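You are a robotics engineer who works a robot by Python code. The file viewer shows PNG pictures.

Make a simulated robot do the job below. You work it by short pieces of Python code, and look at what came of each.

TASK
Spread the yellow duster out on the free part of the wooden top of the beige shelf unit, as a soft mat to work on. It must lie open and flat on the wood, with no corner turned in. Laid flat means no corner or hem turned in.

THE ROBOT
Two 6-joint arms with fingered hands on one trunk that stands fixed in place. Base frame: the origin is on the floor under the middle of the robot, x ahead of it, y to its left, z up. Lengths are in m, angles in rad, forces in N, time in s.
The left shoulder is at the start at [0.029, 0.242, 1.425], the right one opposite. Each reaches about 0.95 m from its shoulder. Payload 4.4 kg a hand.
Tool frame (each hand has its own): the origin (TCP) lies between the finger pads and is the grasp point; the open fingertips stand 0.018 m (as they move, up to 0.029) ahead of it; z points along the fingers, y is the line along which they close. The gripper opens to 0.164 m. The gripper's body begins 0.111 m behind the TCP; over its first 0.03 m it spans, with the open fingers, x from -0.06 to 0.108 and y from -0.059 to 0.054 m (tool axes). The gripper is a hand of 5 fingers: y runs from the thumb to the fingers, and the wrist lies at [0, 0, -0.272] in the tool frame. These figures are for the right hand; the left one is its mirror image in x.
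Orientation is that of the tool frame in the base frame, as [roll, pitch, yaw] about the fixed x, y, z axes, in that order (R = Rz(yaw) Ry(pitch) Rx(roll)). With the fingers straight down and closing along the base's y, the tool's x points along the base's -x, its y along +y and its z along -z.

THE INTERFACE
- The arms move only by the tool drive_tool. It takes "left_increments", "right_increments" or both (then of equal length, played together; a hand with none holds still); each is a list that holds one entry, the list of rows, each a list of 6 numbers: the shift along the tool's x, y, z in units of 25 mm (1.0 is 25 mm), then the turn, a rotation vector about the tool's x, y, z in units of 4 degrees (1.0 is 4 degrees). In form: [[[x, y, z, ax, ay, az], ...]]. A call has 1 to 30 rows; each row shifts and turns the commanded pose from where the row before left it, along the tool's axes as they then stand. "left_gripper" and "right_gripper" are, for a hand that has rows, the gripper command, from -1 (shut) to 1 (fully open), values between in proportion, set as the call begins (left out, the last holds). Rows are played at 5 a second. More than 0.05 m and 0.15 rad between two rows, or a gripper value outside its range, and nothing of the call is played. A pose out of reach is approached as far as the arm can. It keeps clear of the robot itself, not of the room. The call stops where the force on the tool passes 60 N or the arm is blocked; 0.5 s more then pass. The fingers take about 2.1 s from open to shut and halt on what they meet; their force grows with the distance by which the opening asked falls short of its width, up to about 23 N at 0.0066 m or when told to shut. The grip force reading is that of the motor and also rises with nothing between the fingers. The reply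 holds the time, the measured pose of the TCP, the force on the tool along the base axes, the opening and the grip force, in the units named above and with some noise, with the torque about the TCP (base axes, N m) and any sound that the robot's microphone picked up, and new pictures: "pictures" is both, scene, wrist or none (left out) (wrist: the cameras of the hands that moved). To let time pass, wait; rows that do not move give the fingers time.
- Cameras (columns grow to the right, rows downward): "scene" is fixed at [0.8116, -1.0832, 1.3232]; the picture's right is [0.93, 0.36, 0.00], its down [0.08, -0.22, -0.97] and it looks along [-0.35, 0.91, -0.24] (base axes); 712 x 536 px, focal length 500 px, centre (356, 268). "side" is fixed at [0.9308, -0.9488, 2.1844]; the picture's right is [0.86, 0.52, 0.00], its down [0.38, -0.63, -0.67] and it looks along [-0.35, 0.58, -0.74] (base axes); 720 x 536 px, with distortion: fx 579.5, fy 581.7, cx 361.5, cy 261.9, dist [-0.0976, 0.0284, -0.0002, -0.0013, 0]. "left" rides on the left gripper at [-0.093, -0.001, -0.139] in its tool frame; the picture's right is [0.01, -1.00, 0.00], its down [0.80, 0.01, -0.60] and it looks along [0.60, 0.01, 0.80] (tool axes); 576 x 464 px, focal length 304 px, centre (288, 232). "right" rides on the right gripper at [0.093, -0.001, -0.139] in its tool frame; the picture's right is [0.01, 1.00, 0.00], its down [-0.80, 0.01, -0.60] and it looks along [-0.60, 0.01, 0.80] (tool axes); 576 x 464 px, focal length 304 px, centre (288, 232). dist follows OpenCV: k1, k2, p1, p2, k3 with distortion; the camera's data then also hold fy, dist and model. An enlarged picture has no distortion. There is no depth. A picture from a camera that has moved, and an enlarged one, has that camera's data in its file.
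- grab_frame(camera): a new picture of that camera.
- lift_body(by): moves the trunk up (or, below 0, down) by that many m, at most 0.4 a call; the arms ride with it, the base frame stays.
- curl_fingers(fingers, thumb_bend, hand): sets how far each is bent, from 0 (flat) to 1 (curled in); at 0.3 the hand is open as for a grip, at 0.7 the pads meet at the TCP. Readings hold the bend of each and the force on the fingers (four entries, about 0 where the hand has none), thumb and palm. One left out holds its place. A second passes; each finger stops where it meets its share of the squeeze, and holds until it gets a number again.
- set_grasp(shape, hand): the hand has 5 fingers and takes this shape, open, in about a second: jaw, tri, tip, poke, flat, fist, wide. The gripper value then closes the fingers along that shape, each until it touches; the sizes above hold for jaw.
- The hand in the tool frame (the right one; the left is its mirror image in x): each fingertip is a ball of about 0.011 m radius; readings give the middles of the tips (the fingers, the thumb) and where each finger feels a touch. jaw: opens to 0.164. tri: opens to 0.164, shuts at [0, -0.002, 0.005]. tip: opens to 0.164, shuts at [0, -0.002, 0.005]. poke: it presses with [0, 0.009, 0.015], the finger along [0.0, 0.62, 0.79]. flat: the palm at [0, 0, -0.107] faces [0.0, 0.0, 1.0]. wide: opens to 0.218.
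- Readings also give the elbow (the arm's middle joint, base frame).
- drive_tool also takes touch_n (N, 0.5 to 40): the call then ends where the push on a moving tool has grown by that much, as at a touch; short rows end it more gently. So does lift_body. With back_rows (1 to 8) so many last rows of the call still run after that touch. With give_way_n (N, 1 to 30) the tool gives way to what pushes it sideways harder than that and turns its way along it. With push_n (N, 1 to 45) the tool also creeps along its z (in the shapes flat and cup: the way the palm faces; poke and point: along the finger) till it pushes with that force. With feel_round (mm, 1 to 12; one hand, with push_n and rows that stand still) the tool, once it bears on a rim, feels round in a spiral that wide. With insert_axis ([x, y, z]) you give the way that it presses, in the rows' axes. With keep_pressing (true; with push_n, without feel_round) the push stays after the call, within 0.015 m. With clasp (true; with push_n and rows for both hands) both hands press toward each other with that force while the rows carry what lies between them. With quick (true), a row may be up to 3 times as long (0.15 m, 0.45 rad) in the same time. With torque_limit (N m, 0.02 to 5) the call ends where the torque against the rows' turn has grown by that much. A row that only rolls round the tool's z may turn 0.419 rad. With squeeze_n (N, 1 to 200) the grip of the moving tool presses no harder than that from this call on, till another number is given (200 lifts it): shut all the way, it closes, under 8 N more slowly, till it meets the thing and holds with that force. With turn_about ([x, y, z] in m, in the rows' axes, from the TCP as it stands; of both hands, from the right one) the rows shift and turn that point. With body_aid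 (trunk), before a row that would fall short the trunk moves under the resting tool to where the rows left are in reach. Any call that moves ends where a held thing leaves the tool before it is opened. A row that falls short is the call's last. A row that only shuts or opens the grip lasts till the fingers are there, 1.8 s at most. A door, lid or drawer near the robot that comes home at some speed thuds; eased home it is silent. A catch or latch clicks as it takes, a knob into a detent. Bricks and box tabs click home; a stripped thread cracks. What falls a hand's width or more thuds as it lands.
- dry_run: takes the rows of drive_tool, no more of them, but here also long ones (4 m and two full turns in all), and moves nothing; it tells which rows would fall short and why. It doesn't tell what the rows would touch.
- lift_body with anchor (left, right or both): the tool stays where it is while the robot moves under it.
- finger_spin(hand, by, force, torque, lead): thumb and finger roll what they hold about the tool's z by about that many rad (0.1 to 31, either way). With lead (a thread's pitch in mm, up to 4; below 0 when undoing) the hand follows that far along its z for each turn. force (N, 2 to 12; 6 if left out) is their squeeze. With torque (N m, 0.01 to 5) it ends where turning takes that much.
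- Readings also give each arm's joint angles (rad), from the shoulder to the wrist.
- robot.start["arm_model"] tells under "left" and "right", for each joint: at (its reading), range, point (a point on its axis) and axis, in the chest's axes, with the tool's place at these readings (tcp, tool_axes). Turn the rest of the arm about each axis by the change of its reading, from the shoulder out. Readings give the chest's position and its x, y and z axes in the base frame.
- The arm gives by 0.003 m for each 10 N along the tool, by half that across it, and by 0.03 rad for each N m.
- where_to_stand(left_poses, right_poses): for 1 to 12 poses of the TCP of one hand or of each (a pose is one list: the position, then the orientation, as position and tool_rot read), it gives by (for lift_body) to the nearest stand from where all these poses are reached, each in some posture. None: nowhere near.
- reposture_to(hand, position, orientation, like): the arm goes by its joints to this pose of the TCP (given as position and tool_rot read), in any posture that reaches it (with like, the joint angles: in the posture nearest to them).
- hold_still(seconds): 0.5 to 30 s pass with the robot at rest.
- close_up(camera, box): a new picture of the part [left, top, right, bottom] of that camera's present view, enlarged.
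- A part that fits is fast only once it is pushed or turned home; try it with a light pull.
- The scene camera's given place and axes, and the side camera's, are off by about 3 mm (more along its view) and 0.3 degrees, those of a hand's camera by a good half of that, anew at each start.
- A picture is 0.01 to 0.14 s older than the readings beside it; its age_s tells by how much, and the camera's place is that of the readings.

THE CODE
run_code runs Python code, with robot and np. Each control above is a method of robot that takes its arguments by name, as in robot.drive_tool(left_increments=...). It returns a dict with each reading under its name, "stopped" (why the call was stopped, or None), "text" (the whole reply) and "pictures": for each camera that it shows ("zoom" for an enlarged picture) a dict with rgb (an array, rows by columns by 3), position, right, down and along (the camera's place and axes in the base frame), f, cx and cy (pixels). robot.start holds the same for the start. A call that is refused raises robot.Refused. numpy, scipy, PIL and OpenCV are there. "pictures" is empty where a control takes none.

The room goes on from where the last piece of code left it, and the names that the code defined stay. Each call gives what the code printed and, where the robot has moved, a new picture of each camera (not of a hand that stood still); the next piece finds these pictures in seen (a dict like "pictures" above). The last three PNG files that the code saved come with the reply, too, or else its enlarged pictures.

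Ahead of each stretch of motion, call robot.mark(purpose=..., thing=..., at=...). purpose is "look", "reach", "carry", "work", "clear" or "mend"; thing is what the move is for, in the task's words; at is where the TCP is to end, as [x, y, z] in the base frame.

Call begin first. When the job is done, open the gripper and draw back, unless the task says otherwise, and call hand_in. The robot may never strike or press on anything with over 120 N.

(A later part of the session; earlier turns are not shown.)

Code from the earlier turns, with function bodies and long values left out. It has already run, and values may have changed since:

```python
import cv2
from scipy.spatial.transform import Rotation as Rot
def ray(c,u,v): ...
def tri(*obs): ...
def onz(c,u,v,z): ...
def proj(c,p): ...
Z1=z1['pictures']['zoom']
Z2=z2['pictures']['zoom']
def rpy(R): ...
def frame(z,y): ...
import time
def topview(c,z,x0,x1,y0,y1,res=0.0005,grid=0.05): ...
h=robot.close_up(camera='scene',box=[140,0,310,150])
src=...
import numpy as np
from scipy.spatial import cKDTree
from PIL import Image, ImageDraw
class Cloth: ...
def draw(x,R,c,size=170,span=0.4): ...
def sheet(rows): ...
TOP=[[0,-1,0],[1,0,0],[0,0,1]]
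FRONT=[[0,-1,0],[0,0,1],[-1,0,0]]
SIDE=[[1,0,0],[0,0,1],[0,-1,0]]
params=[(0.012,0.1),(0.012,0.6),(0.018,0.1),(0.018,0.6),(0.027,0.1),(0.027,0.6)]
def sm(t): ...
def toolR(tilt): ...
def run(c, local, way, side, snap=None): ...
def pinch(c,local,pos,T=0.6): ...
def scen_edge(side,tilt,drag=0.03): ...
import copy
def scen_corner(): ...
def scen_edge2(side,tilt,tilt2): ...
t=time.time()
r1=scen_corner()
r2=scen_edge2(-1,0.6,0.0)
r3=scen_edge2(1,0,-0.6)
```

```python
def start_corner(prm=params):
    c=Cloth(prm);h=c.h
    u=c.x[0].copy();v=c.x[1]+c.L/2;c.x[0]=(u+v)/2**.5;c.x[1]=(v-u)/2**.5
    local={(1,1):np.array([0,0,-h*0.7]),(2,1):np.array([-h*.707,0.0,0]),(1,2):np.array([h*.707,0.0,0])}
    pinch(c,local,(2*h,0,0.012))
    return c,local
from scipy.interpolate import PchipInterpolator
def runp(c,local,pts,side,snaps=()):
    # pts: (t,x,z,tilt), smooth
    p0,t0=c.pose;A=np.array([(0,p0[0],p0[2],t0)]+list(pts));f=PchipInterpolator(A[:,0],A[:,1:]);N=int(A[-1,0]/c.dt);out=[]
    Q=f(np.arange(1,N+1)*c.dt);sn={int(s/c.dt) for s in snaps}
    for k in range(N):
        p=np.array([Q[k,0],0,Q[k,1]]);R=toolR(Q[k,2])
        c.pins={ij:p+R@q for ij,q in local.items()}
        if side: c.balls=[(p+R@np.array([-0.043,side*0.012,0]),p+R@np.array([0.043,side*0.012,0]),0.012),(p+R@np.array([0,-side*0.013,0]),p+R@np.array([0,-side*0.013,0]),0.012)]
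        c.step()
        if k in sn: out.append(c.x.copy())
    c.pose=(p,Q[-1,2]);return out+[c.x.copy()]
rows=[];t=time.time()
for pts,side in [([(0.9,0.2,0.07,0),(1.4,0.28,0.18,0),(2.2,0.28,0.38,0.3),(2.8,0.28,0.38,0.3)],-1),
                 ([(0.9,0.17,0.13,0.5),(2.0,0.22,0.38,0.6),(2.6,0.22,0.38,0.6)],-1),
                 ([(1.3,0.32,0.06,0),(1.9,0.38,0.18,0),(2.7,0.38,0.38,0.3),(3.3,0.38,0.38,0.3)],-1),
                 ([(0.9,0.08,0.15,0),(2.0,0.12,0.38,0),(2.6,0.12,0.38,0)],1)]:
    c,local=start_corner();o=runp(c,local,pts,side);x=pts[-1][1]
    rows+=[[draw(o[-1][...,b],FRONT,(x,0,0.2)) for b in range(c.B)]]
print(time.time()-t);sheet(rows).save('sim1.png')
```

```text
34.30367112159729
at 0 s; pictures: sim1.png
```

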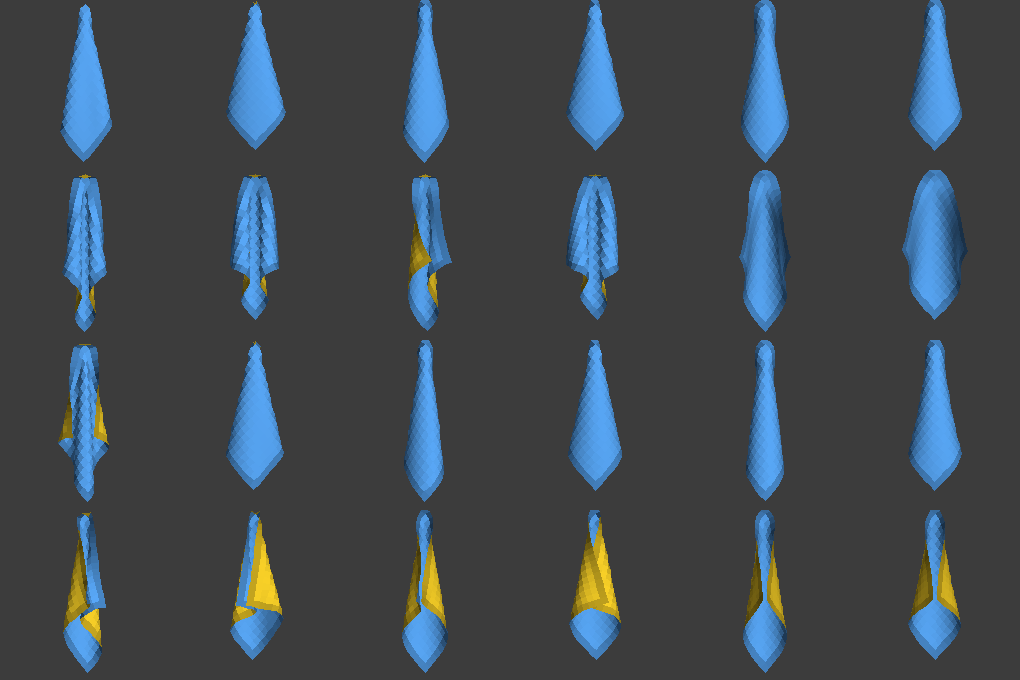

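```python
from scipy.optimize import least_squares
AM=robot.start['arm_model']['right'];AT=np.array(AM['at']);RG=np.array(AM['range']);PT=np.array(AM['point']);AX=np.array(AM['axis'])
CH0=np.array(robot.start['chest position']);CA=np.array(robot.start['chest axes']).T
J=[0,1,3,4,5,6]
def fk(q,dz=0):
    R=np.eye(3);t=np.zeros(3);pts=[]
    for i in range(7):
        pts.append(R@PT[i]+t)
        if i==2: continue
        Ri=Rot.from_rotvec(AX[i]/np.linalg.norm(AX[i])*(q[i]-AT[i])).as_matrix()
        t=t+R@(PT[i]-Ri@PT[i]);R=R@Ri
    p=R@np.array(AM['tcp'])+t;T=R@np.array(AM['tool_axes']).T
    o=CH0+[0,0,dz]
    return o+CA@p,CA@T,[o+CA@a for a in pts]
p,T,pts=fk(AT);print(p,rpy(T),pts[3],pts[5])
def ik(p,R,q0,dz=0,lim=True):
    def res(x):
        q=np.zeros(7);q[J]=x;a,T,_=fk(q,dz)
        return np.r_[a-p,0.3*Rot.from_matrix(R.T@T).as_rotvec(),1e-4*(x-q0[J])]
    lo,hi=RG[J,0].copy(),RG[J,1].copy()
    if not lim: lo[-1]=-9;hi[-1]=9
    r=least_squares(res,np.clip(q0[J],lo+1e-4,hi-1e-4),bounds=(lo,hi));q=np.zeros(7);q[J]=r.x
    return q,np.linalg.norm(r.fun[:6])
def ori(yaw,tilt=0,tdir=38):
    # tool y along yaw (deg), fingers down, then leaned so the fingers point towards tdir by tilt
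    a=np.radians(yaw);R=frame((0,0,-1),(np.cos(a),np.sin(a),0));b=np.radians(tdir)
    return Rot.from_rotvec(np.radians(tilt)*np.array([np.sin(b),-np.cos(b),0])).as_matrix()@R
dA=np.array([np.cos(np.radians(40)),np.sin(np.radians(40)),0]);A0=np.array([0.531,-0.153,1.243])
for yaw in (40,220):
    q=AT.copy();print('yaw',yaw)
    for y2 in np.linspace(90,yaw,4): q,e=ik(A0+dA*0.03+[0,0,0.05],ori(y2),q,lim=False)
    for s,z,tl in [(0.03,0.01,0),(0.12,0.05,10),(0.2,0.07,25),(0.27,0.18,45),(0.27,0.27,55),(0.25,0.36,60)]:
        q,e=ik(A0+dA*s+[0,0,z],ori(yaw,tl,40),q,lim=False);print(s,z,tl,q.round(2),round(e,4),fk(q)[2][3].round(2))
    for p,tl,dz in [((0.72,-0.2,1.58),55,0),((0.72,-0.33,1.45),45,0),((0.74,-0.31,1.22),35,0),((0.62,-0.4,1.05),35,0),((0.5,-0.5,0.88),35,0),((0.5,-0.5,0.88),35,-0.15)]:
        q,e=ik(np.array(p),ori(yaw,tl,40),q,dz,lim=False);print(p,tl,dz,q.round(2),round(e,4),fk(q,dz)[2][3].round(2))
```

```text
[ 0.3119 -0.3733  1.3649] [-3.141292866741547, 0.0016999325525495212, -3.1413918313520393] [ 0.0184 -0.5201  1.6449] [ 0.3114 -0.3733  1.6369]
yaw 40
0.03 0.01 0 [-0.17  2.57  0.    2.23 -0.37  0.48  2.52] 0.2343 [ 0.09 -0.44  1.71]
0.12 0.05 10 [-0.15  2.57  0.    2.21 -0.02  0.37  2.21] 0.2735 [ 0.08 -0.44  1.71]
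0.2 0.07 25 [-0.18  2.57  0.    2.21  0.65  0.29  1.53] 0.3017 [ 0.09 -0.44  1.71]
0.27 0.18 45 [-0.09  2.57  0.    2.18  1.15  0.37  1.12] 0.3166 [ 0.07 -0.44  1.72]
0.27 0.27 55 [-0.01  2.57  0.    2.13  1.22  0.41  1.13] 0.2992 [ 0.05 -0.44  1.72]
0.25 0.36 60 [0.08 2.57 0.   2.08 1.14 0.43 1.28] 0.2787 [ 0.03 -0.43  1.72]
(0.72, -0.2, 1.58) 55 0 [-0.11  2.57  0.    1.76  0.69  0.55  1.65] 0.1636 [ 0.07 -0.44  1.72]
(0.72, -0.33, 1.45) 45 0 [-0.39  2.57  0.    1.58  0.52  0.66  1.65] 0.1222 [ 0.13 -0.44  1.69]
(0.74, -0.31, 1.22) 35 0 [-0.64  2.57  0.    1.78  0.85  0.46  1.14] 0.1912 [ 0.17 -0.45  1.66]
(0.62, -0.4, 1.05) 35 0 [-1.    2.57  0.    1.75  1.15  0.52  0.68] 0.1335 [ 0.21 -0.47  1.61]
(0.5, -0.5, 0.88) 35 0 [-1.15  2.57  0.    1.81  1.32  0.37  0.41] 0.172 [ 0.22 -0.48  1.58]
(0.5, -0.5, 0.88) 35 -0.15 [-1.15  2.57  0.    1.64  1.01  0.55  0.76] 0.0466 [ 0.22 -0.48  1.43]
yaw 220
0.03 0.01 0 [-0.17  2.57  0.    2.23 -0.37  0.48 -0.62] 0.2344 [ 0.09 -0.44  1.71]
0.12 0.05 10 [-0.15  2.57  0.    2.21 -0.02  0.37 -0.93] 0.2735 [ 0.08 -0.44  1.71]
0.2 0.07 25 [-0.18  2.57  0.    2.21  0.66  0.29 -1.61] 0.3018 [ 0.09 -0.44  1.71]
0.27 0.18 45 [-0.09  2.57  0.    2.18  1.15  0.37 -2.02] 0.3167 [ 0.07 -0.44  1.72]
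0.27 0.27 55 [-0.01  2.57  0.    2.13  1.22  0.41 -2.02] 0.2993 [ 0.05 -0.44  1.72]
0.25 0.36 60 [ 0.08  2.57  0.    2.08  1.14  0.43 -1.86] 0.2788 [ 0.03 -0.43  1.72]
(0.72, -0.2, 1.58) 55 0 [-0.11  2.57  0.    1.76  0.69  0.55 -1.49] 0.1637 [ 0.07 -0.44  1.72]
(0.72, -0.33, 1.45) 45 0 [-0.39  2.57  0.    1.58  0.52  0.66 -1.49] 0.1222 [ 0.13 -0.44  1.69]
(0.74, -0.31, 1.22) 35 0 [-0.64  2.57  0.    1.78  0.85  0.46 -2.  ] 0.1913 [ 0.17 -0.45  1.66]
(0.62, -0.4, 1.05) 35 0 [-0.99  2.57  0.    1.75  1.15  0.52 -2.46] 0.1336 [ 0.21 -0.47  1.61]
(0.5, -0.5, 0.88) 35 0 [-1.15  2.57  0.    1.81  1.32  0.37 -2.73] 0.1719 [ 0.22 -0.48  1.58]
(0.5, -0.5, 0.88) 35 -0.15 [-1.15  2.57  0.    1.64  1.01  0.55 -2.38] 0.0466 [ 0.22 -0.48  1.43]
at 0 s; pictures: none, as the robot has not moved
```

```python
rng=np.random.default_rng(0)
def allik(p,R,dz=0,n=14):
    sols=[];best=9
    for k in range(n):
        q0=RG[:,0]+rng.random(7)*(RG[:,1]-RG[:,0])
        q,e=ik(np.array(p,float),R,q0,dz);best=min(best,e)
        if e<1e-3 and not any(np.abs(q-s).max()<0.05 for s in sols): sols.append(q)
    return sols,best
t=time.time()
for name,p in [('A',(0.555,-0.135,1.255)),('B',(0.745,-0.16,1.255))]:
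  for dz in (0.06,0):
    for tl in (0,15,30):
        s,b=allik(p,ori(90,tl,10),dz,8);print(name,dz,tl,round(b,3),[a.round(2).tolist() for a in s])
for p in [(0.5,-0.5,0.88),(0.74,-0.31,1.22),(0.74,-0.3,0.88),(0.73,-0.54,0.88),(0.51,-0.27,0.88)]:
  for dz in (0,-0.25):
    for tl in (0,25):
        s,b=allik(p,ori(90,tl,10),dz,6);print(p,dz,tl,round(b,3),[a.round(2).tolist() for a in s])
print(time.time()-t)
```

```text
A 0.06 0 0.116 []
A 0.06 15 0.088 []
A 0.06 30 0.032 []
A 0 0 0.114 []
A 0 15 0.112 []
A 0 30 0.065 []
B 0.06 0 0.019 []
B 0.06 15 0.0 [[1.2, 0.2, 0.0, 0.9, 0.28, -1.79, -1.34], [1.2, 0.2, 0.0, 0.9, -2.86, 1.79, 1.8]]
B 0.06 30 0.0 [[0.97, 0.18, 0.0, 1.32, 0.24, -1.71, -1.31]]
B 0 0 0.022 []
B 0 15 0.0 [[1.31, 0.23, 0.0, 0.86, -2.83, 1.86, 1.81], [1.31, 0.23, 0.0, 0.87, 0.31, -1.86, -1.33]]
B 0 30 0.0 [[1.07, 0.22, 0.0, 1.31, 0.29, -1.8, -1.28], [1.07, 0.22, 0.0, 1.31, -2.86, 1.8, 1.86]]
(0.5, -0.5, 0.88) 0 0 0.0 [[0.37, 0.63, 0.0, 1.16, 0.6, -1.59, -1.7], [0.37, 0.63, 0.0, 1.16, -2.54, 1.59, 1.44]]
(0.5, -0.5, 0.88) 0 25 0.0 [[0.04, 0.74, 0.0, 1.47, 0.85, -1.11, -1.66]]
(0.5, -0.5, 0.88) -0.25 0 0.008 []
(0.5, -0.5, 0.88) -0.25 25 0.0 [[0.08, 1.32, 0.0, 1.84, -1.85, 1.28, 1.86], [0.08, 1.32, 0.0, 1.84, 1.3, -1.28, -1.28]]
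(0.74, -0.31, 1.22) 0 0 0.016 []
(0.74, -0.31, 1.22) 0 25 0.0 [[1.0, 0.49, 0.0, 1.2, -2.62, 1.76, 1.71]]
(0.74, -0.31, 1.22) -0.25 0 0.06 []
(0.74, -0.31, 1.22) -0.25 25 0.0 [[1.56, 0.58, 0.0, 0.78, -2.65, 1.95, 1.63], [1.56, 0.58, 0.0, 0.78, 0.5, -1.95, -1.51]]
(0.74, -0.3, 0.88) 0 0 0.058 []
(0.74, -0.3, 0.88) 0 25 0.0 [[0.81, 0.28, 0.0, 0.58, -2.74, 0.96, 1.49]]
(0.74, -0.3, 0.88) -0.25 0 0.015 []
(0.74, -0.3, 0.88) -0.25 25 0.0 [[0.87, 0.42, 0.0, 1.19, -2.69, 1.62, 1.69]]
(0.73, -0.54, 0.88) 0 0 0.095 []
(0.73, -0.54, 0.88) 0 25 0.039 []
(0.73, -0.54, 0.88) -0.25 0 0.053 []
(0.73, -0.54, 0.88) -0.25 25 0.0 [[0.97, 0.78, 0.0, 0.65, 0.76, -1.39, -1.9], [0.97, 0.78, 0.0, 0.65, -2.38, 1.39, 1.24]]
(0.51, -0.27, 0.88) 0 0 0.0 [[0.38, 0.17, 0.0, 1.43, 0.19, -1.79, -1.48]]
(0.51, -0.27, 0.88) 0 25 0.0 [[0.06, 0.17, 0.0, 1.76, 0.23, -1.38, -1.52]]
(0.51, -0.27, 0.88) -0.25 0 0.086 []
(0.51, -0.27, 0.88) -0.25 25 0.001 []
35.91263461112976
at 0 s; pictures: none, as the robot has not moved
```

```python
t=time.time()
for td in (39,25):
  for tl in (40,45,50,60):
    for name,p in [('touch',(0.548,-0.139,1.248)),('edge',(0.492,-0.197,1.248))]:
        s,b=allik(p,ori(td+180,tl,td),0,7);print(td,tl,name,round(b,3),[a.round(2).tolist() for a in s])
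print(time.time()-t)
```

```text
39 40 touch 0.0 [[0.63, 0.38, 0.0, 2.14, -2.33, 1.94, 0.02]]
39 40 edge 0.0 [[0.48, 0.77, 0.0, 2.3, -2.0, 1.73, 0.19], [0.48, 0.77, 0.0, 2.3, 1.14, -1.73, -2.96]]
39 45 touch 0.0 [[0.56, 0.42, 0.0, 2.19, -2.31, 1.82, 0.02]]
39 45 edge 0.0 [[0.4, 0.84, 0.0, 2.34, 1.15, -1.55, -2.96]]
39 50 touch 0.0 [[0.49, 0.45, 0.0, 2.22, -2.29, 1.69, 0.01]]
39 50 edge 0.0 [[0.31, 0.91, 0.0, 2.37, -1.99, 1.37, 0.17], [0.31, 0.91, 0.0, 2.37, 1.15, -1.37, -2.97]]
39 60 touch 0.0 [[0.35, 0.49, 0.0, 2.27, -2.27, 1.42, -0.03]]
39 60 edge 0.0 [[0.13, 1.0, 0.0, 2.39, -2.03, 1.03, 0.14], [0.13, 1.0, 0.0, 2.4, 1.11, -1.03, -3.0]]
25 40 touch 0.012 []
25 40 edge 0.0 [[0.51, 0.58, 0.0, 2.4, 0.86, -1.95, -2.78], [0.51, 0.58, 0.0, 2.4, -2.28, 1.95, 0.36]]
25 45 touch 0.0 [[0.56, 0.2, 0.0, 2.27, -2.68, 1.98, 0.08]]
25 45 edge 0.0 [[0.43, 0.62, 0.0, 2.44, -2.3, 1.82, 0.36], [0.43, 0.62, 0.0, 2.44, 0.84, -1.82, -2.78]]
25 50 touch 0.0 [[0.49, 0.2, 0.0, 2.32, -2.69, 1.87, 0.06]]
25 50 edge 0.0 [[0.35, 0.66, 0.0, 2.48, -2.33, 1.67, 0.36], [0.35, 0.66, 0.0, 2.48, 0.81, -1.67, -2.78]]
25 60 touch 0.0 [[0.34, 0.19, 0.0, 2.38, -2.7, 1.62, 0.0]]
25 60 edge 0.006 []
14.394628047943115
at 0 s; pictures: none, as the robot has not moved
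```

```python
src2=src.replace("""        pen=np.maximum(s.floor-p[2],0)*w;p[2]+=pen
""","""        if getattr(s,'box',False):
            r=0.008;a=(p[0]+p[1])*0.7071;b=(p[0]-p[1])*0.7071
            qa=a-np.clip(a,r,0.31-r);qb=b-np.clip(b,r,0.31-r);qz=np.maximum(p[2]+r,0)
            l=np.sqrt(qa*qa+qb*qb+qz*qz)+1e-9;pen=np.maximum(r-l,0)*w
            N=np.stack([(qa+qb)*0.7071,(qa-qb)*0.7071,qz])/l;p+=N*pen
            d=p-x;d-=N*(d*N).sum(0);l=np.sqrt((d*d).sum(0))+1e-12;p-=d*np.minimum(1,s.mu*pen/l)
        pen=np.maximum(s.floor-p[2],0)*w;p[2]+=pen
""")
exec(src2)
params=[(0.012,0.1),(0.012,0.6),(0.016,0.25),(0.02,0.1),(0.02,0.6),(0.027,0.25)]
def start_slide(prm=params):
    c=Cloth(prm);h=c.h;c.box=True;c.floor=-0.38
    u=c.x[0].copy();v=c.x[1]+c.L/2;c.x[0]=(u+v)/2**.5+0.055;c.x[1]=(v-u)/2**.5
    ids=[(1,1),(2,1),(1,2)];st={ij:c.x[:,ij[0],ij[1],0].copy() for ij in ids};c.setpins(st);N=int(1.2/c.dt)
    for k in range(N):
        c.pins={ij:st[ij]+np.array([-0.082,0,0.001])*sm((k+1)/N) for ij in ids};c.step()
    st=dict(c.pins);pos=np.array([0,0,0.005]);R=toolR(0.8)
    local={(1,1):np.array([0,0,-h*0.5]),(2,1):np.array([-h*.707,0.002,h*.2]),(1,2):np.array([h*.707,0.002,h*.2])}
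    N=int(0.4/c.dt)
    for k in range(N):
        a=sm((k+1)/N);c.pins={ij:st[ij]*(1-a)+a*(pos+R@q) for ij,q in local.items()};c.step()
    c.pose=(pos,0.8);return c,local
t=time.time();c0,local=start_slide();rows=[[draw(c0.x[...,b],TOP,(0.15,0,0)) for b in range(c0.B)]];hang=[]
for pts in [[(0.4,0.03,0.045,0.8),(1.2,0.2,0.07,0.8),(1.8,0.28,0.18,0.85),(2.7,0.28,0.38,0.95),(3.3,0.28,0.38,0.95)],
            [(0.4,0.03,0.045,0.8),(1.3,0.24,0.06,0.7),(1.9,0.32,0.16,0.8),(2.8,0.31,0.38,0.95),(3.4,0.31,0.38,0.95)],
            [(0.4,0.03,0.045,0.8),(1.2,0.17,0.11,0.8),(1.8,0.23,0.22,0.85),(2.6,0.24,0.38,0.95),(3.2,0.24,0.38,0.95)]]:
    c=copy.deepcopy(c0);o=runp(c,local,pts,-1);x=pts[-1][1];hang.append(c)
    rows+=[[draw(o[-1][...,b],FRONT,(x,0,0.2)) for b in range(c.B)]]
rows+=[[draw(hang[0].x[...,b],SIDE,(0.28,0,0.2)) for b in range(c.B)]]
print(time.time()-t);sheet(rows).save('sim1.png')
```

```text
36.14401960372925
at 0 s; pictures: sim1.png
```

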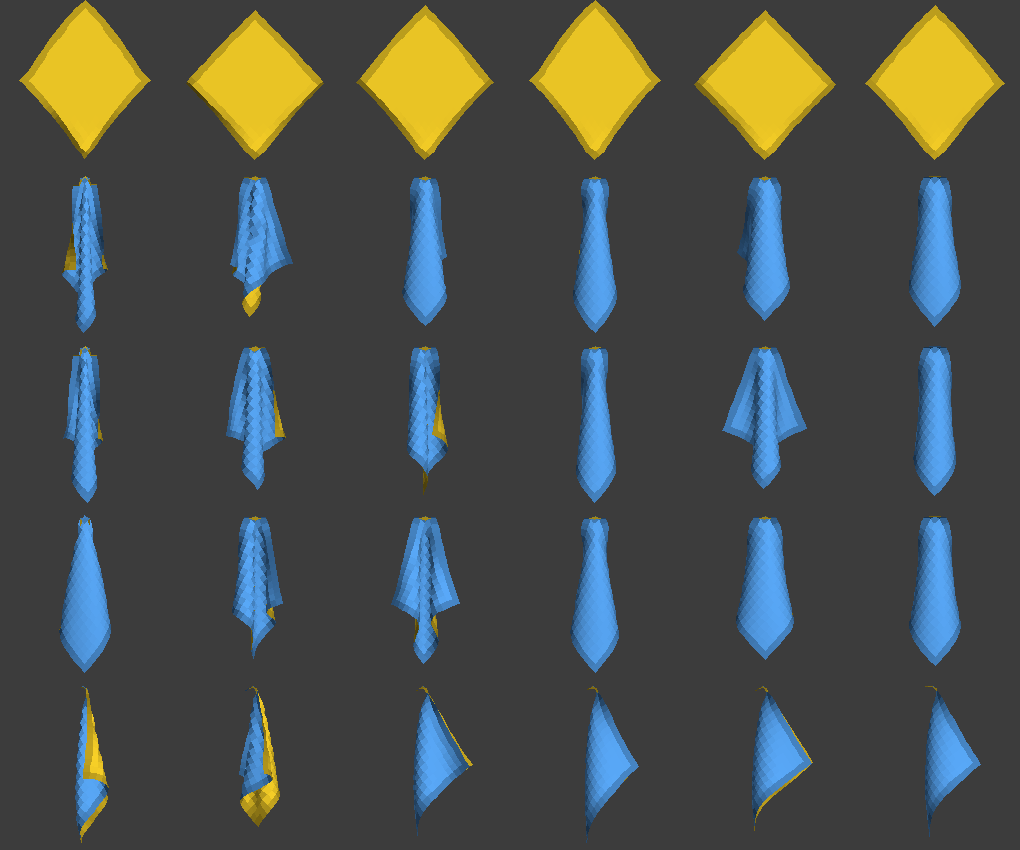

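```python
def lay(c,kind):
    c=copy.deepcopy(c);c.box=False;c.floor=0.;x=c.pose[0][0]
    if kind==0: pts=[(0.5,x-0.01,0.345,0.8),(1.0,x-0.075,0.30,0.8),(2.0,x-0.24,0.15,0.8),(3.0,x-0.36,0.025,0.8)]
    if kind==1: pts=[(0.5,x-0.01,0.345,0.8),(1.0,x-0.06,0.29,0.8),(2.0,x-0.19,0.12,0.8),(3.0,x-0.36,0.025,0.8)]
    if kind==2: pts=[(0.3,x-0.02,0.345,0.8),(0.6,x-0.09,0.27,0.8),(0.95,x-0.23,0.11,0.8),(1.4,x-0.36,0.025,0.8)]
    runp(c,local,pts,-1);c.setpins(None);c.balls=[];o=run(c,None,[(0.6,(0,0,0),0)],0)
    return [draw(o[-1][...,b],TOP,(x-0.2,0,0)) for b in range(c.B)]
t=time.time();rows=[lay(hang[i],k) for i in (0,2) for k in (0,1,2)]
print(time.time()-t);sheet(rows).save('sim1.png')
```

```text
56.62499022483826
at 0 s; pictures: sim1.png
```

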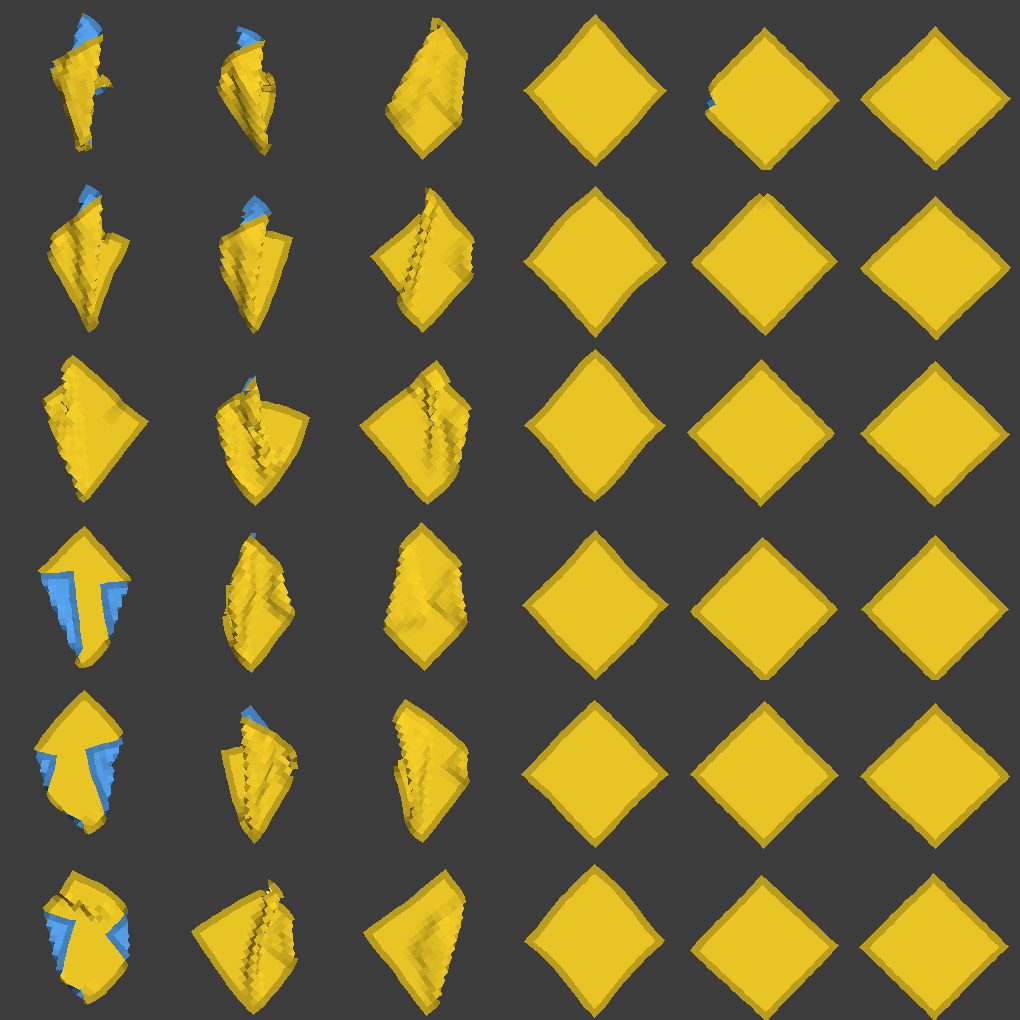

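```python
soft=[(0.011,0.15),(0.011,0.6),(0.014,0.15),(0.014,0.6),(0.017,0.15),(0.017,0.6)]
t=time.time();c0,local=start_slide(soft)
def finish(c,pts,side,xc):
    c=copy.deepcopy(c);c.box=False;c.floor=0.
    runp(c,local,pts,side);c.setpins(None);c.balls=[];o=run(c,None,[(0.6,(0,0,0),0)],0)
    return [draw(o[-1][...,b],TOP,(xc,0,0)) for b in range(c.B)]
rows=[]
for side in (-1,0):
    c=copy.deepcopy(c0);o=runp(c,local,[(0.5,0.01,0.07,0.8),(1.2,0.06,0.22,0.8),(2.0,0.13,0.38,0.8),(2.7,0.13,0.38,0.8)],side);x=0.13
    rows.append([draw(c.x[...,b],FRONT,(x,0,0.2)) for b in range(c.B)])
    rows.append(finish(c,[(0.5,x+0.01,0.345,0.8),(1.0,x+0.06,0.29,0.7),(2.0,x+0.19,0.12,0.5),(3.0,x+0.35,0.025,0.4)],side,x+0.2))
c=copy.deepcopy(c0);runp(c,local,[(0.4,0.03,0.045,0.8),(1.2,0.2,0.07,0.7),(1.8,0.28,0.18,0.7),(2.7,0.28,0.38,0.9),(3.3,0.28,0.38,0.9)],0);x=0.28
rows.append([draw(c.x[...,b],FRONT,(x,0,0.2)) for b in range(c.B)])
rows.append(finish(c,[(0.5,x-0.01,0.345,0.8),(1.0,x-0.06,0.29,0.6),(2.0,x-0.19,0.12,0.4),(3.0,x-0.36,0.025,0.5)],0,x-0.2))
print(time.time()-t);sheet(rows).save('sim1.png')
```

```text
57.727832078933716
at 0 s; pictures: sim1.png
```

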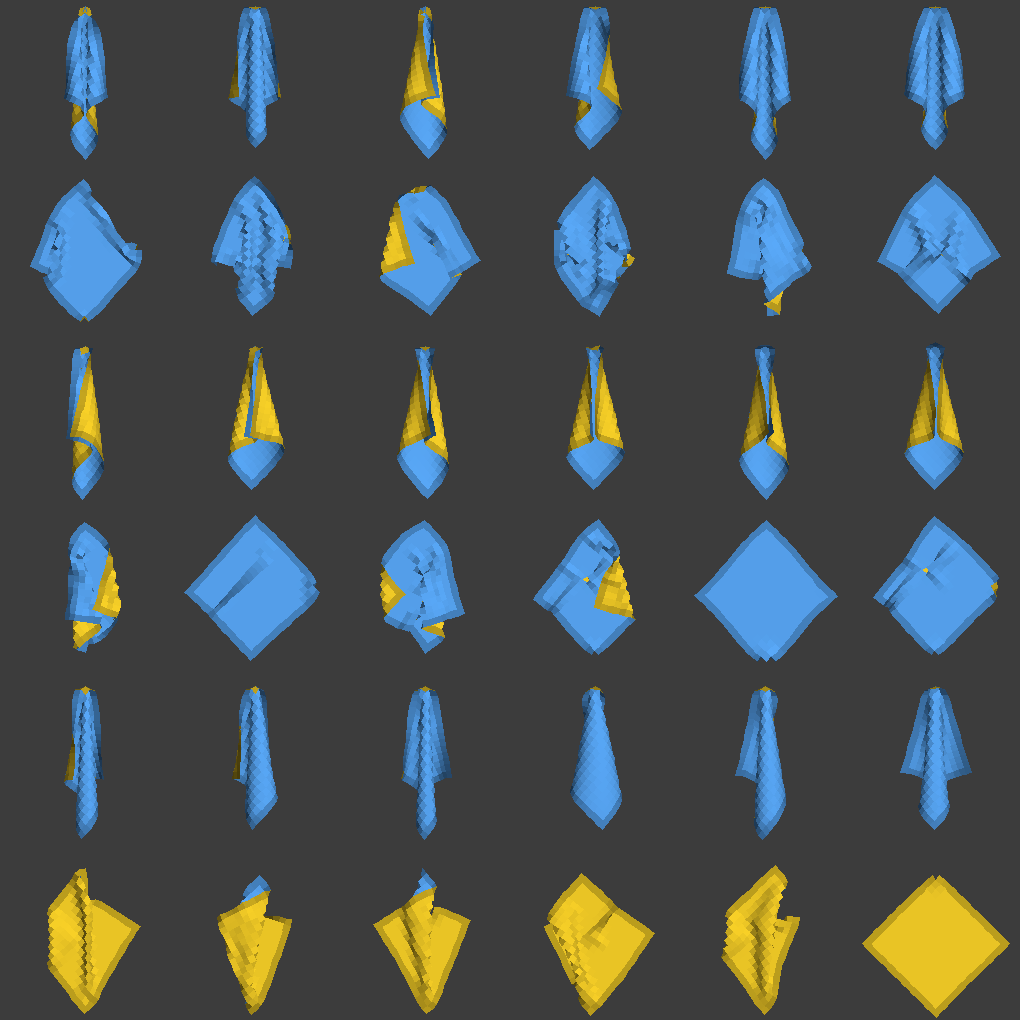

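```python
TD=42;TL=47
Rg=ori(TD+180,TL,TD);dG=np.array([np.cos(np.radians(TD)),np.sin(np.radians(TD)),0])
Ppre=np.array([0.49,-0.20,1.315])
qpre,e=ik(Ppre,Rg,np.array([0.45,0.7,0,2.3,-2.1,1.6,0.1]));print(qpre,e)
for a in np.linspace(0,1,9):
    q=AT+(qpre-AT)*a;p,T,pts=fk(q);print(round(a,2),p.round(3),'z',T[:,2].round(2),'fing',(p+T@[0,0.093,0.007]).round(3),'thumb',(p+T@[0,-0.096,0]).round(3),'elbow',pts[3].round(2))
def pose(r): return np.array(r['right_position']),Rot.from_euler('xyz',r['right_tool_rot']).as_matrix()
def rows_from(p0,R0,poses):
    rows=[]
    for p,R in poses:
        rows.append(np.r_[R0.T@(p-p0)/0.025,Rot.from_matrix(R0.T@R).as_rotvec()/np.radians(4)].tolist());p0,R0=p,R
    return rows
def line(p0,R0,p1,R1,n,ease=True):
    w=Rot.from_matrix(R0.T@R1).as_rotvec();out=[]
    for k in range(1,n+1):
        a=k/n
        if ease:a=0.5*a+0.5*sm(a)
        out.append((p0+(p1-p0)*a,R0@Rot.from_rotvec(w*a).as_matrix()))
    return out
p0,R0=pose(robot.start)
r=robot.dry_run(right_increments=[rows_from(p0,R0,line(p0,R0,Ppre,Rg,24))]);print(r['text'])
```

```text
[ 0.511   1.0676  0.      2.306  -1.7592  1.4321  0.2318] 8.165955814062915e-08
0.0 [ 0.312 -0.373  1.365] z [ 0. -0. -1.] fing [ 0.312 -0.28   1.358] thumb [ 0.312 -0.469  1.365] elbow [ 0.02 -0.52  1.64]
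0.12 [ 0.333 -0.371  1.346] z [ 0.07  0.04 -1.  ] fing [ 0.305 -0.282  1.341] thumb [ 0.362 -0.462  1.344] elbow [ 0.03 -0.55  1.6 ]
0.25 [ 0.355 -0.362  1.329] z [ 0.14  0.09 -0.99] fing [ 0.303 -0.285  1.322] thumb [ 0.41  -0.44   1.329] elbow [ 0.05 -0.57  1.56]
0.38 [ 0.379 -0.346  1.315] z [ 0.21  0.15 -0.97] fing [ 0.308 -0.288  1.301] thumb [ 0.454 -0.406  1.322] elbow [ 0.07 -0.58  1.52]
0.5 [ 0.404 -0.325  1.304] z [ 0.28  0.21 -0.94] fing [ 0.322 -0.288  1.281] thumb [ 0.491 -0.362  1.322] elbow [ 0.09 -0.59  1.47]
0.62 [ 0.428 -0.299  1.299] z [ 0.35  0.28 -0.89] fing [ 0.344 -0.285  1.262] thumb [ 0.518 -0.312  1.33 ] elbow [ 0.11 -0.59  1.43]
0.75 [ 0.451 -0.269  1.298] z [ 0.42  0.35 -0.84] fing [ 0.373 -0.276  1.247] thumb [ 0.535 -0.259  1.345] elbow [ 0.13 -0.58  1.38]
0.88 [ 0.472 -0.235  1.304] z [ 0.49  0.42 -0.77] fing [ 0.408 -0.261  1.24 ] thumb [ 0.541 -0.206  1.364] elbow [ 0.16 -0.56  1.34]
1.0 [ 0.49  -0.2    1.315] z [ 0.54  0.49 -0.68] fing [ 0.447 -0.239  1.242] thumb [ 0.539 -0.156  1.385] elbow [ 0.18 -0.54  1.3 ]
right hand would fall short: row 20, 22, 23 (row 20: joint 2 at its end (1 is at the shoulder); short by 0.007 m and 0.052 rad; another posture of the arm reaches the last pose; with body_aid the robot looks for a place from which the rows are in reach)
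right fingertips at the last pose, as now bent (base frame): [[0.475, -0.272, 1.244], [0.456, -0.25, 1.244], [0.437, -0.23, 1.244], [0.417, -0.208, 1.244], [0.54, -0.155, 1.385]]
at 0 s; pictures: scene, side
```

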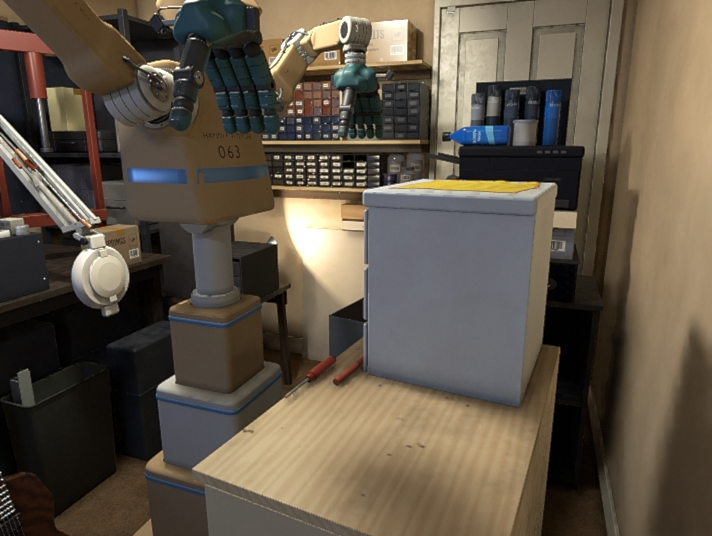

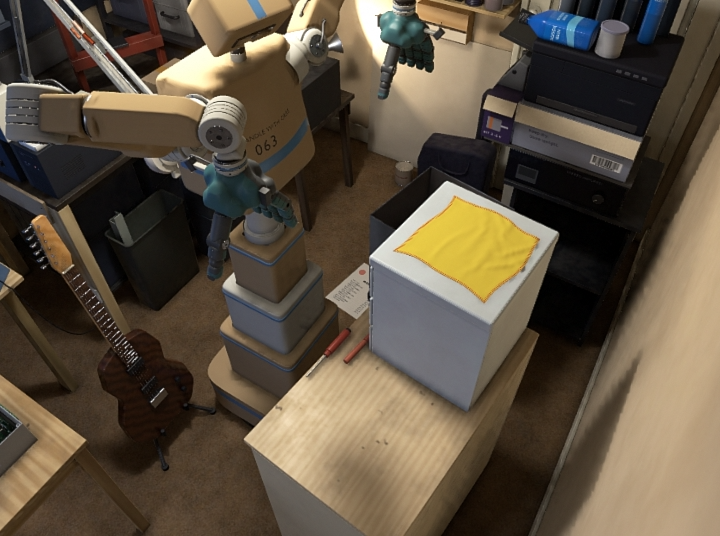

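```python
qs=np.array([0.5,0.8,0,2.0,-2.1,1.6,0.1])
for p,td,tls,dzs in [((0.46,-0.51,1.22),30,(20,30,45),(0,0.06)),((0.48,-0.35,1.38),30,(35,45,55),(0,0.06)),((0.6,-0.43,1.02),30,(15,25,35),(0,-0.1)),((0.76,-0.34,0.885),30,(25,35,45),(0,-0.1,-0.2)),
                     ((0.48,-0.29,1.22),-40,(30,45),(0,)),((0.73,-0.52,0.885),-40,(25,35),(-0.1,-0.25)),((0.6,-0.1,1.6),42,(50,60,70),(0,))]:
    for dz in dzs:
        for tl in tls:
            q,e=ik(np.array(p),ori(td+180,tl,td),qs,dz);print(p,td,tl,dz,q.round(2),round(e,3))
```

```text
(0.46, -0.51, 1.22) 30 20 0 [ 0.03  1.7   0.    1.77 -1.32  1.24 -0.34] 0.0
(0.46, -0.51, 1.22) 30 30 0 [-0.25  1.93  0.    1.73 -0.94  0.86 -0.6 ] 0.019
(0.46, -0.51, 1.22) 30 45 0 [-0.45  1.93  0.    1.64 -0.39  0.66 -1.17] 0.045
(0.46, -0.51, 1.22) 30 20 0.06 [ 0.02  1.52  0.    1.78 -1.5   1.27 -0.33] 0.0
(0.46, -0.51, 1.22) 30 30 0.06 [-0.42  1.93  0.    1.79 -0.93  0.65 -0.66] 0.002
(0.46, -0.51, 1.22) 30 45 0.06 [-0.61  1.93  0.    1.73 -0.19  0.46 -1.43] 0.019
(0.48, -0.35, 1.38) 30 35 0 [ 0.43  1.76  0.    2.05 -1.25  1.23  0.09] 0.0
(0.48, -0.35, 1.38) 30 45 0 [ 0.26  1.93  0.    2.05 -1.13  0.9   0.  ] 0.029
(0.48, -0.35, 1.38) 30 55 0 [ 0.18  1.93  0.    2.07 -1.14  0.69 -0.03] 0.058
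(0.48, -0.35, 1.38) 30 35 0.06 [ 0.15  1.93  0.    2.11 -1.21  0.9   0.03] 0.0
(0.48, -0.35, 1.38) 30 45 0.06 [ 0.08  1.93  0.    2.12 -1.23  0.71  0.01] 0.029
(0.48, -0.35, 1.38) 30 55 0.06 [-0.04  1.93  0.    2.13 -1.26  0.45 -0.02] 0.054
(0.6, -0.43, 1.02) 30 15 0 [ 0.52  0.68  0.    1.33 -2.35  1.65 -0.5 ] 0.0
(0.6, -0.43, 1.02) 30 25 0 [ 0.4   0.75  0.    1.43 -2.19  1.46 -0.49] 0.0
(0.6, -0.43, 1.02) 30 35 0 [ 0.28  0.81  0.    1.48 -2.04  1.24 -0.53] 0.0
(0.6, -0.43, 1.02) 30 15 -0.1 [ 0.62  0.78  0.    1.42 -2.24  1.82 -0.4 ] 0.0
(0.6, -0.43, 1.02) 30 25 -0.1 [ 0.49  0.88  0.    1.53 -2.08  1.6  -0.37] 0.0
(0.6, -0.43, 1.02) 30 35 -0.1 [ 0.35  0.96  0.    1.6  -1.93  1.35 -0.38] 0.0
(0.76, -0.34, 0.885) 30 25 0 [ 0.99  0.38  0.    0.18 -2.41  0.87 -0.91] 0.022
(0.76, -0.34, 0.885) 30 35 0 [ 0.93  0.4   0.    0.18 -2.15  0.78 -1.12] 0.01
(0.76, -0.34, 0.885) 30 45 0 [ 0.87  0.42  0.    0.18 -1.84  0.72 -1.38] 0.005
(0.76, -0.34, 0.885) 30 25 -0.1 [ 0.96  0.44  0.    0.52 -2.48  1.18 -0.73] 0.0
(0.76, -0.34, 0.885) 30 35 -0.1 [ 0.78  0.47  0.    0.76 -2.33  1.11 -0.74] 0.0
(0.76, -0.34, 0.885) 30 45 -0.1 [ 0.67  0.49  0.    0.86 -2.15  0.98 -0.82] 0.0
(0.76, -0.34, 0.885) 30 25 -0.2 [ 0.96  0.5   0.    0.8  -2.47  1.43 -0.59] 0.0
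(0.76, -0.34, 0.885) 30 35 -0.2 [ 0.81  0.54  0.    0.99 -2.33  1.32 -0.58] 0.0
(0.76, -0.34, 0.885) 30 45 -0.2 [ 0.68  0.57  0.    1.1  -2.19  1.16 -0.61] 0.0
(0.48, -0.29, 1.22) -40 30 0 [ 0.39  0.89  0.    2.38 -2.31  2.01  1.31] 0.094
(0.48, -0.29, 1.22) -40 45 0 [ 0.28  0.6   0.    2.48 -2.86  2.01  0.95] 0.096
(0.73, -0.52, 0.885) -40 25 -0.1 [ 0.88  0.54  0.    0.59 -2.86  1.16  0.51] 0.014
(0.73, -0.52, 0.885) -40 35 -0.1 [ 0.7   0.55  0.    0.88 -2.86  1.12  0.56] 0.037
(0.73, -0.52, 0.885) -40 25 -0.25 [ 0.94  0.62  0.    0.89 -2.86  1.53  0.55] 0.003
(0.73, -0.52, 0.885) -40 35 -0.25 [ 0.78  0.64  0.    1.16 -2.86  1.47  0.61] 0.021
(0.6, -0.1, 1.6) 42 50 0 [ 1.47  0.57  0.    1.58 -2.04  1.99  0.17] 0.0
(0.6, -0.1, 1.6) 42 60 0 [ 1.34  0.63  0.    1.74 -1.99  1.8   0.22] 0.0
(0.6, -0.1, 1.6) 42 70 0 [ 1.21  0.69  0.    1.88 -1.99  1.58  0.25] 0.0
at 0 s; pictures: none, as the robot has not moved
```

```python
robot.mark(purpose='reach',thing='yellow duster',at=Ppre.tolist())
r=robot.reposture_to(hand='right',position=Ppre.tolist(),orientation=rpy(Rg),like=qpre.tolist());print(r['text'])
r=robot.curl_fingers(fingers=0.1,thumb_bend=0.68,hand='right');print(r['text'])
```

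```text
t: 3.9
left_position: [0.2813, 0.3379, 1.3621]
left_tool_rot: [3.139, -0.002, 3.14]
left_wrist_force: [0.3, 0.0, 0.1]
left_moment: [-0.02, 0.0, -0.03]
left_opening: 0.1637
left_grip_force: 0.1
left_shape: jaw
left_bend: [0.3, 0.3]
left_finger forces: [0.1, 0.0, 0.1, 0.0, 0.0, 0.0]
left_fingertips: [[-0.0422, 0.0928, 0.0061], [-0.0143, 0.0928, 0.0063], [0.0137, 0.0933, 0.0059], [0.0426, 0.0937, 0.0057], [0.0007, -0.0977, 0.003]]
left_joint angles: [0.445, 2.185, 0.0, 2.292, 2.321, -1.517, 2.267]
left_elbow: [0.0089, 0.5315, 1.6291]
right_position: [0.4904, -0.2001, 1.315]
right_tool_rot: [-2.324, 0.001, -0.842]
right_wrist_force: [-0.4, -1.0, -0.5]
right_moment: [0.0, 0.02, -0.02]
right_opening: 0.1641
right_grip_force: 0.1
right_shape: jaw
right_bend: [0.3, 0.3]
right_finger forces: [0.0, 0.0, 0.1, 0.0, 0.0, 0.1]
right_fingertips: [[0.043, 0.0928, 0.0067], [0.0134, 0.0931, 0.0072], [-0.0137, 0.0929, 0.0068], [-0.0425, 0.0924, 0.007], [-0.0004, -0.0965, 0.0038]]
right_joint angles: [0.504, 1.101, 0.0, 2.323, -1.744, 1.407, 0.251]
right_elbow: [0.1747, -0.5489, 1.3117]
trunk travel left (down, up): [-0.675, 0.067]
chest position: [0.0054, 0.0011, 1.4224]
chest axes: [[1.0, 0.0, -0.0047], [0.0, 1.0, -0.0001], [0.0047, 0.0001, 1.0]]
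t: 5.1
left_position: [0.2814, 0.3378, 1.3621]
left_tool_rot: [3.141, -0.002, 3.14]
left_wrist_force: [0.7, 0.0, 0.8]
left_mean force: [-0.27, 0.11, -0.04]
left_moment: [-0.03, 0.01, 0.02]
left_opening: 0.1637
left_grip_force: 0.0
left_shape: jaw
left_bend: [0.3, 0.3]
left_finger forces: [0.0, 0.1, 0.0, 0.1, 0.1, 0.0]
left_fingertips: [[-0.0422, 0.0928, 0.0061], [-0.0143, 0.0928, 0.0063], [0.0137, 0.0933, 0.0059], [0.0426, 0.0937, 0.0057], [0.0007, -0.0977, 0.003]]
left_joint angles: [0.445, 2.185, 0.0, 2.292, 2.321, -1.517, 2.267]
left_elbow: [0.0089, 0.5315, 1.6291]
right_position: [0.4905, -0.2001, 1.3149]
right_tool_rot: [-2.324, 0.001, -0.842]
right_wrist_force: [-0.2, 1.0, 0.3]
right_mean force: [0.09, 0.03, -0.18]
right_moment: [0.0, 0.0, 0.0]
right_opening: 0.161
right_grip_force: 0.0
right_shape: fingers
right_bend: [0.1, 0.34]
right_finger forces: [0.0, 0.0, 0.0, 0.1, 0.0, 0.1]
right_fingertips: [[0.0432, 0.1183, -0.0066], [0.0136, 0.1182, -0.0068], [-0.0139, 0.1174, -0.0065], [-0.0429, 0.1183, -0.0064], [0.0002, -0.0505, 0.0134]]
right_joint angles: [0.504, 1.101, 0.0, 2.323, -1.744, 1.407, 0.25]
right_elbow: [0.1762, -0.5408, 1.3101]
trunk travel left (down, up): [-0.675, 0.067]
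chest position: [0.0055, 0.0011, 1.4224]
chest axes: [[1.0, 0.0, -0.0048], [0.0, 1.0, -0.0001], [0.0048, 0.0001, 1.0]]
at 5 s; pictures: scene, right, side
```

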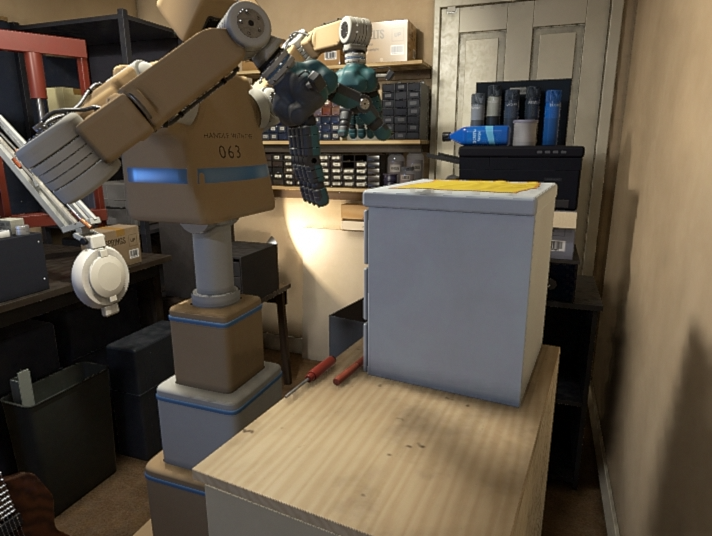

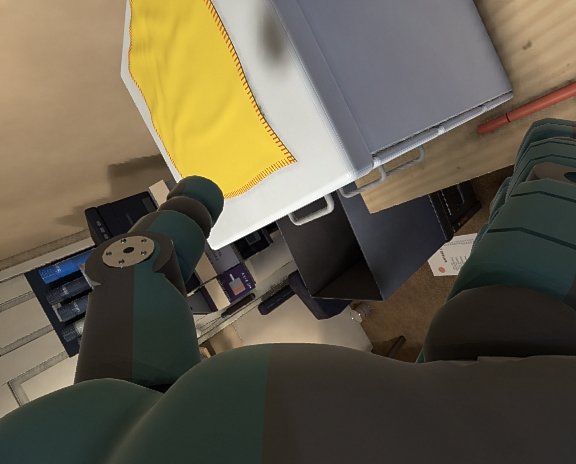

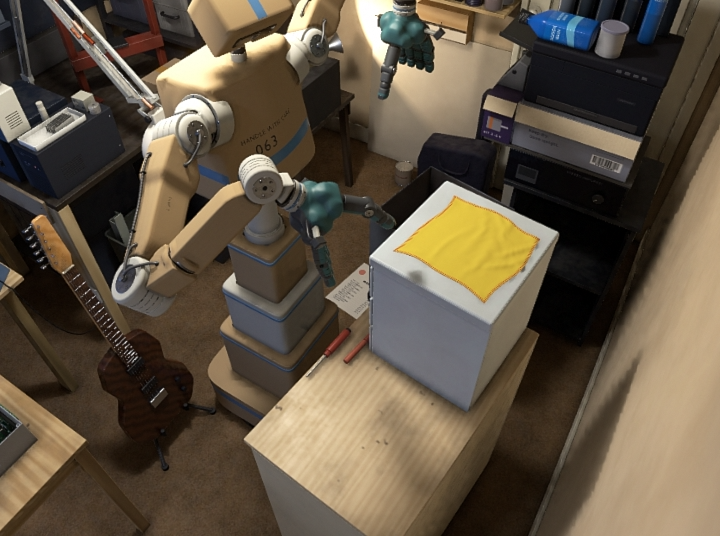

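```python
g=robot.grab_frame(camera='right');print(g.keys());print(g['text'])
a=robot.close_up(camera='right',box=[170,60,410,254]);H1=a['pictures']['zoom'];print({k:v for k,v in H1.items() if k!='rgb'})
topview(g['pictures']['right'],1.2445,0.46,0.66,-0.23,-0.03,res=0.0003,grid=0.02).save('t.png')
Image.fromarray(H1['rgb']).save('h1.png')
```

```text
dict_keys(['stopped', 'text', 'taken', 'pictures'])
taken
{'position': array([ 0.4775, -0.3379,  1.4103]), 'right': array([-0.5015, -0.4639, -0.7303]), 'down': array([-0.8646,  0.2996,  0.4034]), 'along': array([ 0.0316,  0.8337, -0.5513]), 'f': 725.9, 'cx': 283.2, 'cy': 411.4, 'age_s': 0.024}
at 5 s; pictures: t.png, h1.png
```

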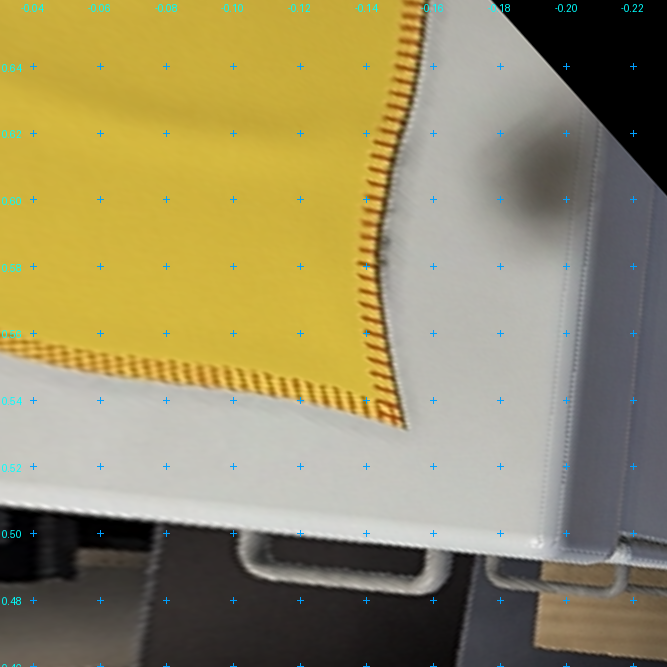

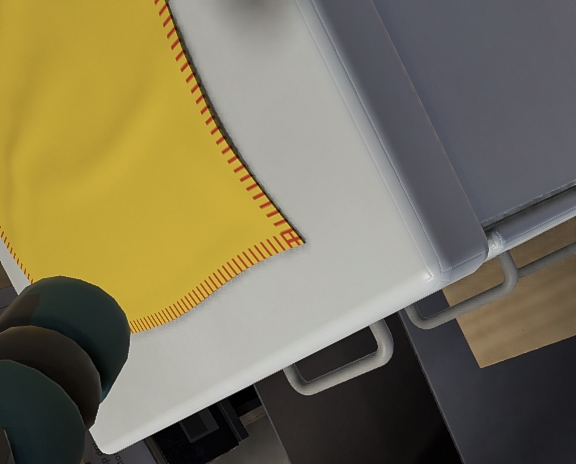

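```python
print(tri((H1,304,242),(Z1,98,290),(Z2,125,246)))
cur=[Ppre.copy(),Rg.copy()]   # commanded pose
last=r
def show(r):
    print('t',r['t'],'stopped',r['stopped'],'p',r['right_position'],'rot',r['right_tool_rot'],'F',r['right_wrist_force'],'meanF',r.get('right_mean force'),'open',r['right_opening'],'grip',r['right_grip_force'],'bend',r['right_bend'],'ff',r['right_finger forces'])
    print('  tips',r['right_fingertips'],'q',r['right_joint angles'])
    ex=[l for l in r['text'].split('\n') if not l.startswith(('left_','right_','t:','trunk','chest'))]
    if ex:print('  ',ex)
def go(poses,dry=False,**kw):
    global last
    p0,R0=cur
    rows=rows_from(p0,R0,poses)
    if dry:
        print(robot.dry_run(right_increments=[rows])['text']);return
    last=robot.drive_tool(right_increments=[rows],**kw);show(last)
    p,R=pose(last)
    if last['stopped'] or 'push_n' in kw or np.linalg.norm(p-poses[-1][0])>0.004: cur[:]=[p,R]
    else: cur[:]=[poses[-1][0].copy(),poses[-1][1].copy()]
    return last
TD=46;TL=43;Rg=ori(TD+180,TL,TD)
thumb=np.array([0,-0.018,0.004]);contact=np.array([0.553,-0.1315,1.2445+0.013])
Pc=contact-Rg@thumb;Ph=Pc+[-0.004,-0.004,0.016]
print(Pc,ik(Pc,Rg,qpre))
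path=line(*cur,Ph,Rg,7);go(path,dry=True)
```

```text
(array([ 0.5306, -0.1536,  1.245 ]), [0.0015, 0.0042, 0.0052])
[ 0.542  -0.1429  1.2481] (array([ 0.5836,  0.4929,  0.    ,  2.1327, -2.1568,  1.804 , -0.0495]), np.float64(1.0974449969972973e-07))
every row is in reach
right fingertips at the last pose, as now bent (base frame): [[0.506, -0.242, 1.189], [0.485, -0.222, 1.189], [0.465, -0.203, 1.189], [0.444, -0.183, 1.189], [0.57, -0.114, 1.289]]
at 5 s; pictures: scene, side
```

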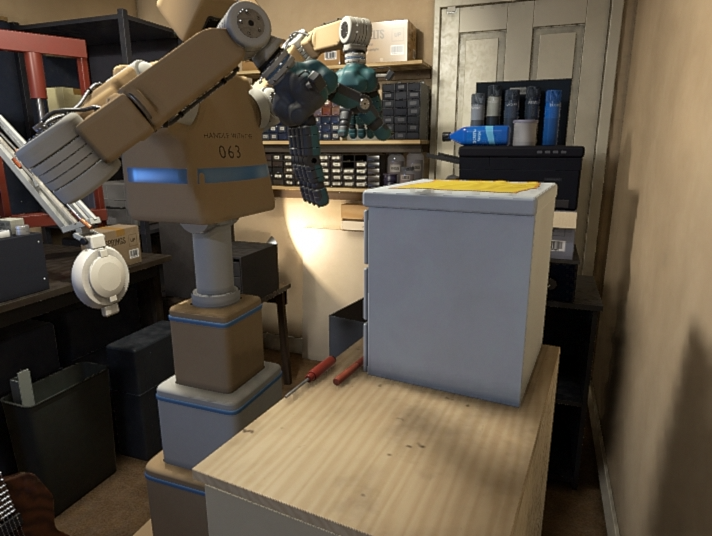

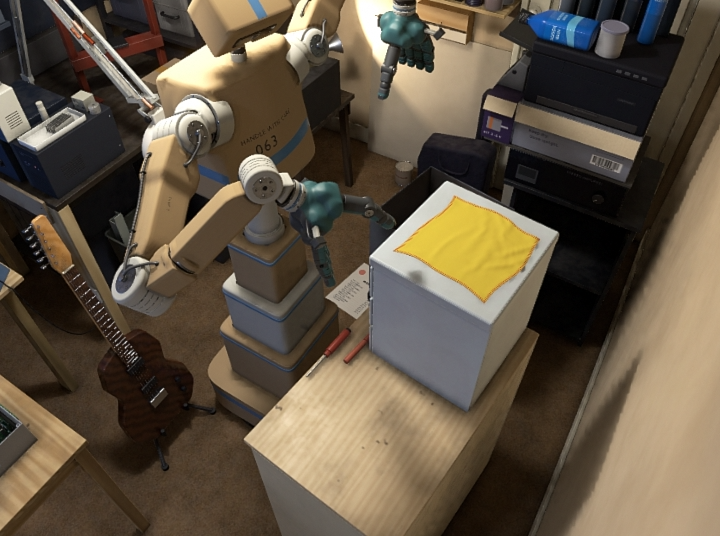

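```python
robot.mark(purpose='reach',thing='yellow duster',at=Pc.tolist())
r=go(path)
```

```text
t 7.7 stopped None p [0.5387, -0.1482, 1.2639] rot [-2.392, 0.0, -0.772] F [-0.5, 0.7, -0.1] meanF None open 0.129 grip 0.1 bend [0.1, 0.68] ff [0.0, 0.1, 0.0, 0.0, 0.0, 0.0]
  tips [[0.0432, 0.1183, -0.0066], [0.0136, 0.1182, -0.0068], [-0.0139, 0.1174, -0.0065], [-0.0429, 0.1183, -0.0064], [-0.0001, -0.019, 0.004]] q [0.609, 0.559, 0.0, 2.162, -2.089, 1.805, 0.014]
   ["right joints allow a turn about the tool's z of: [2.967, -2.967]"]
at 8 s; pictures: scene, right, side
```

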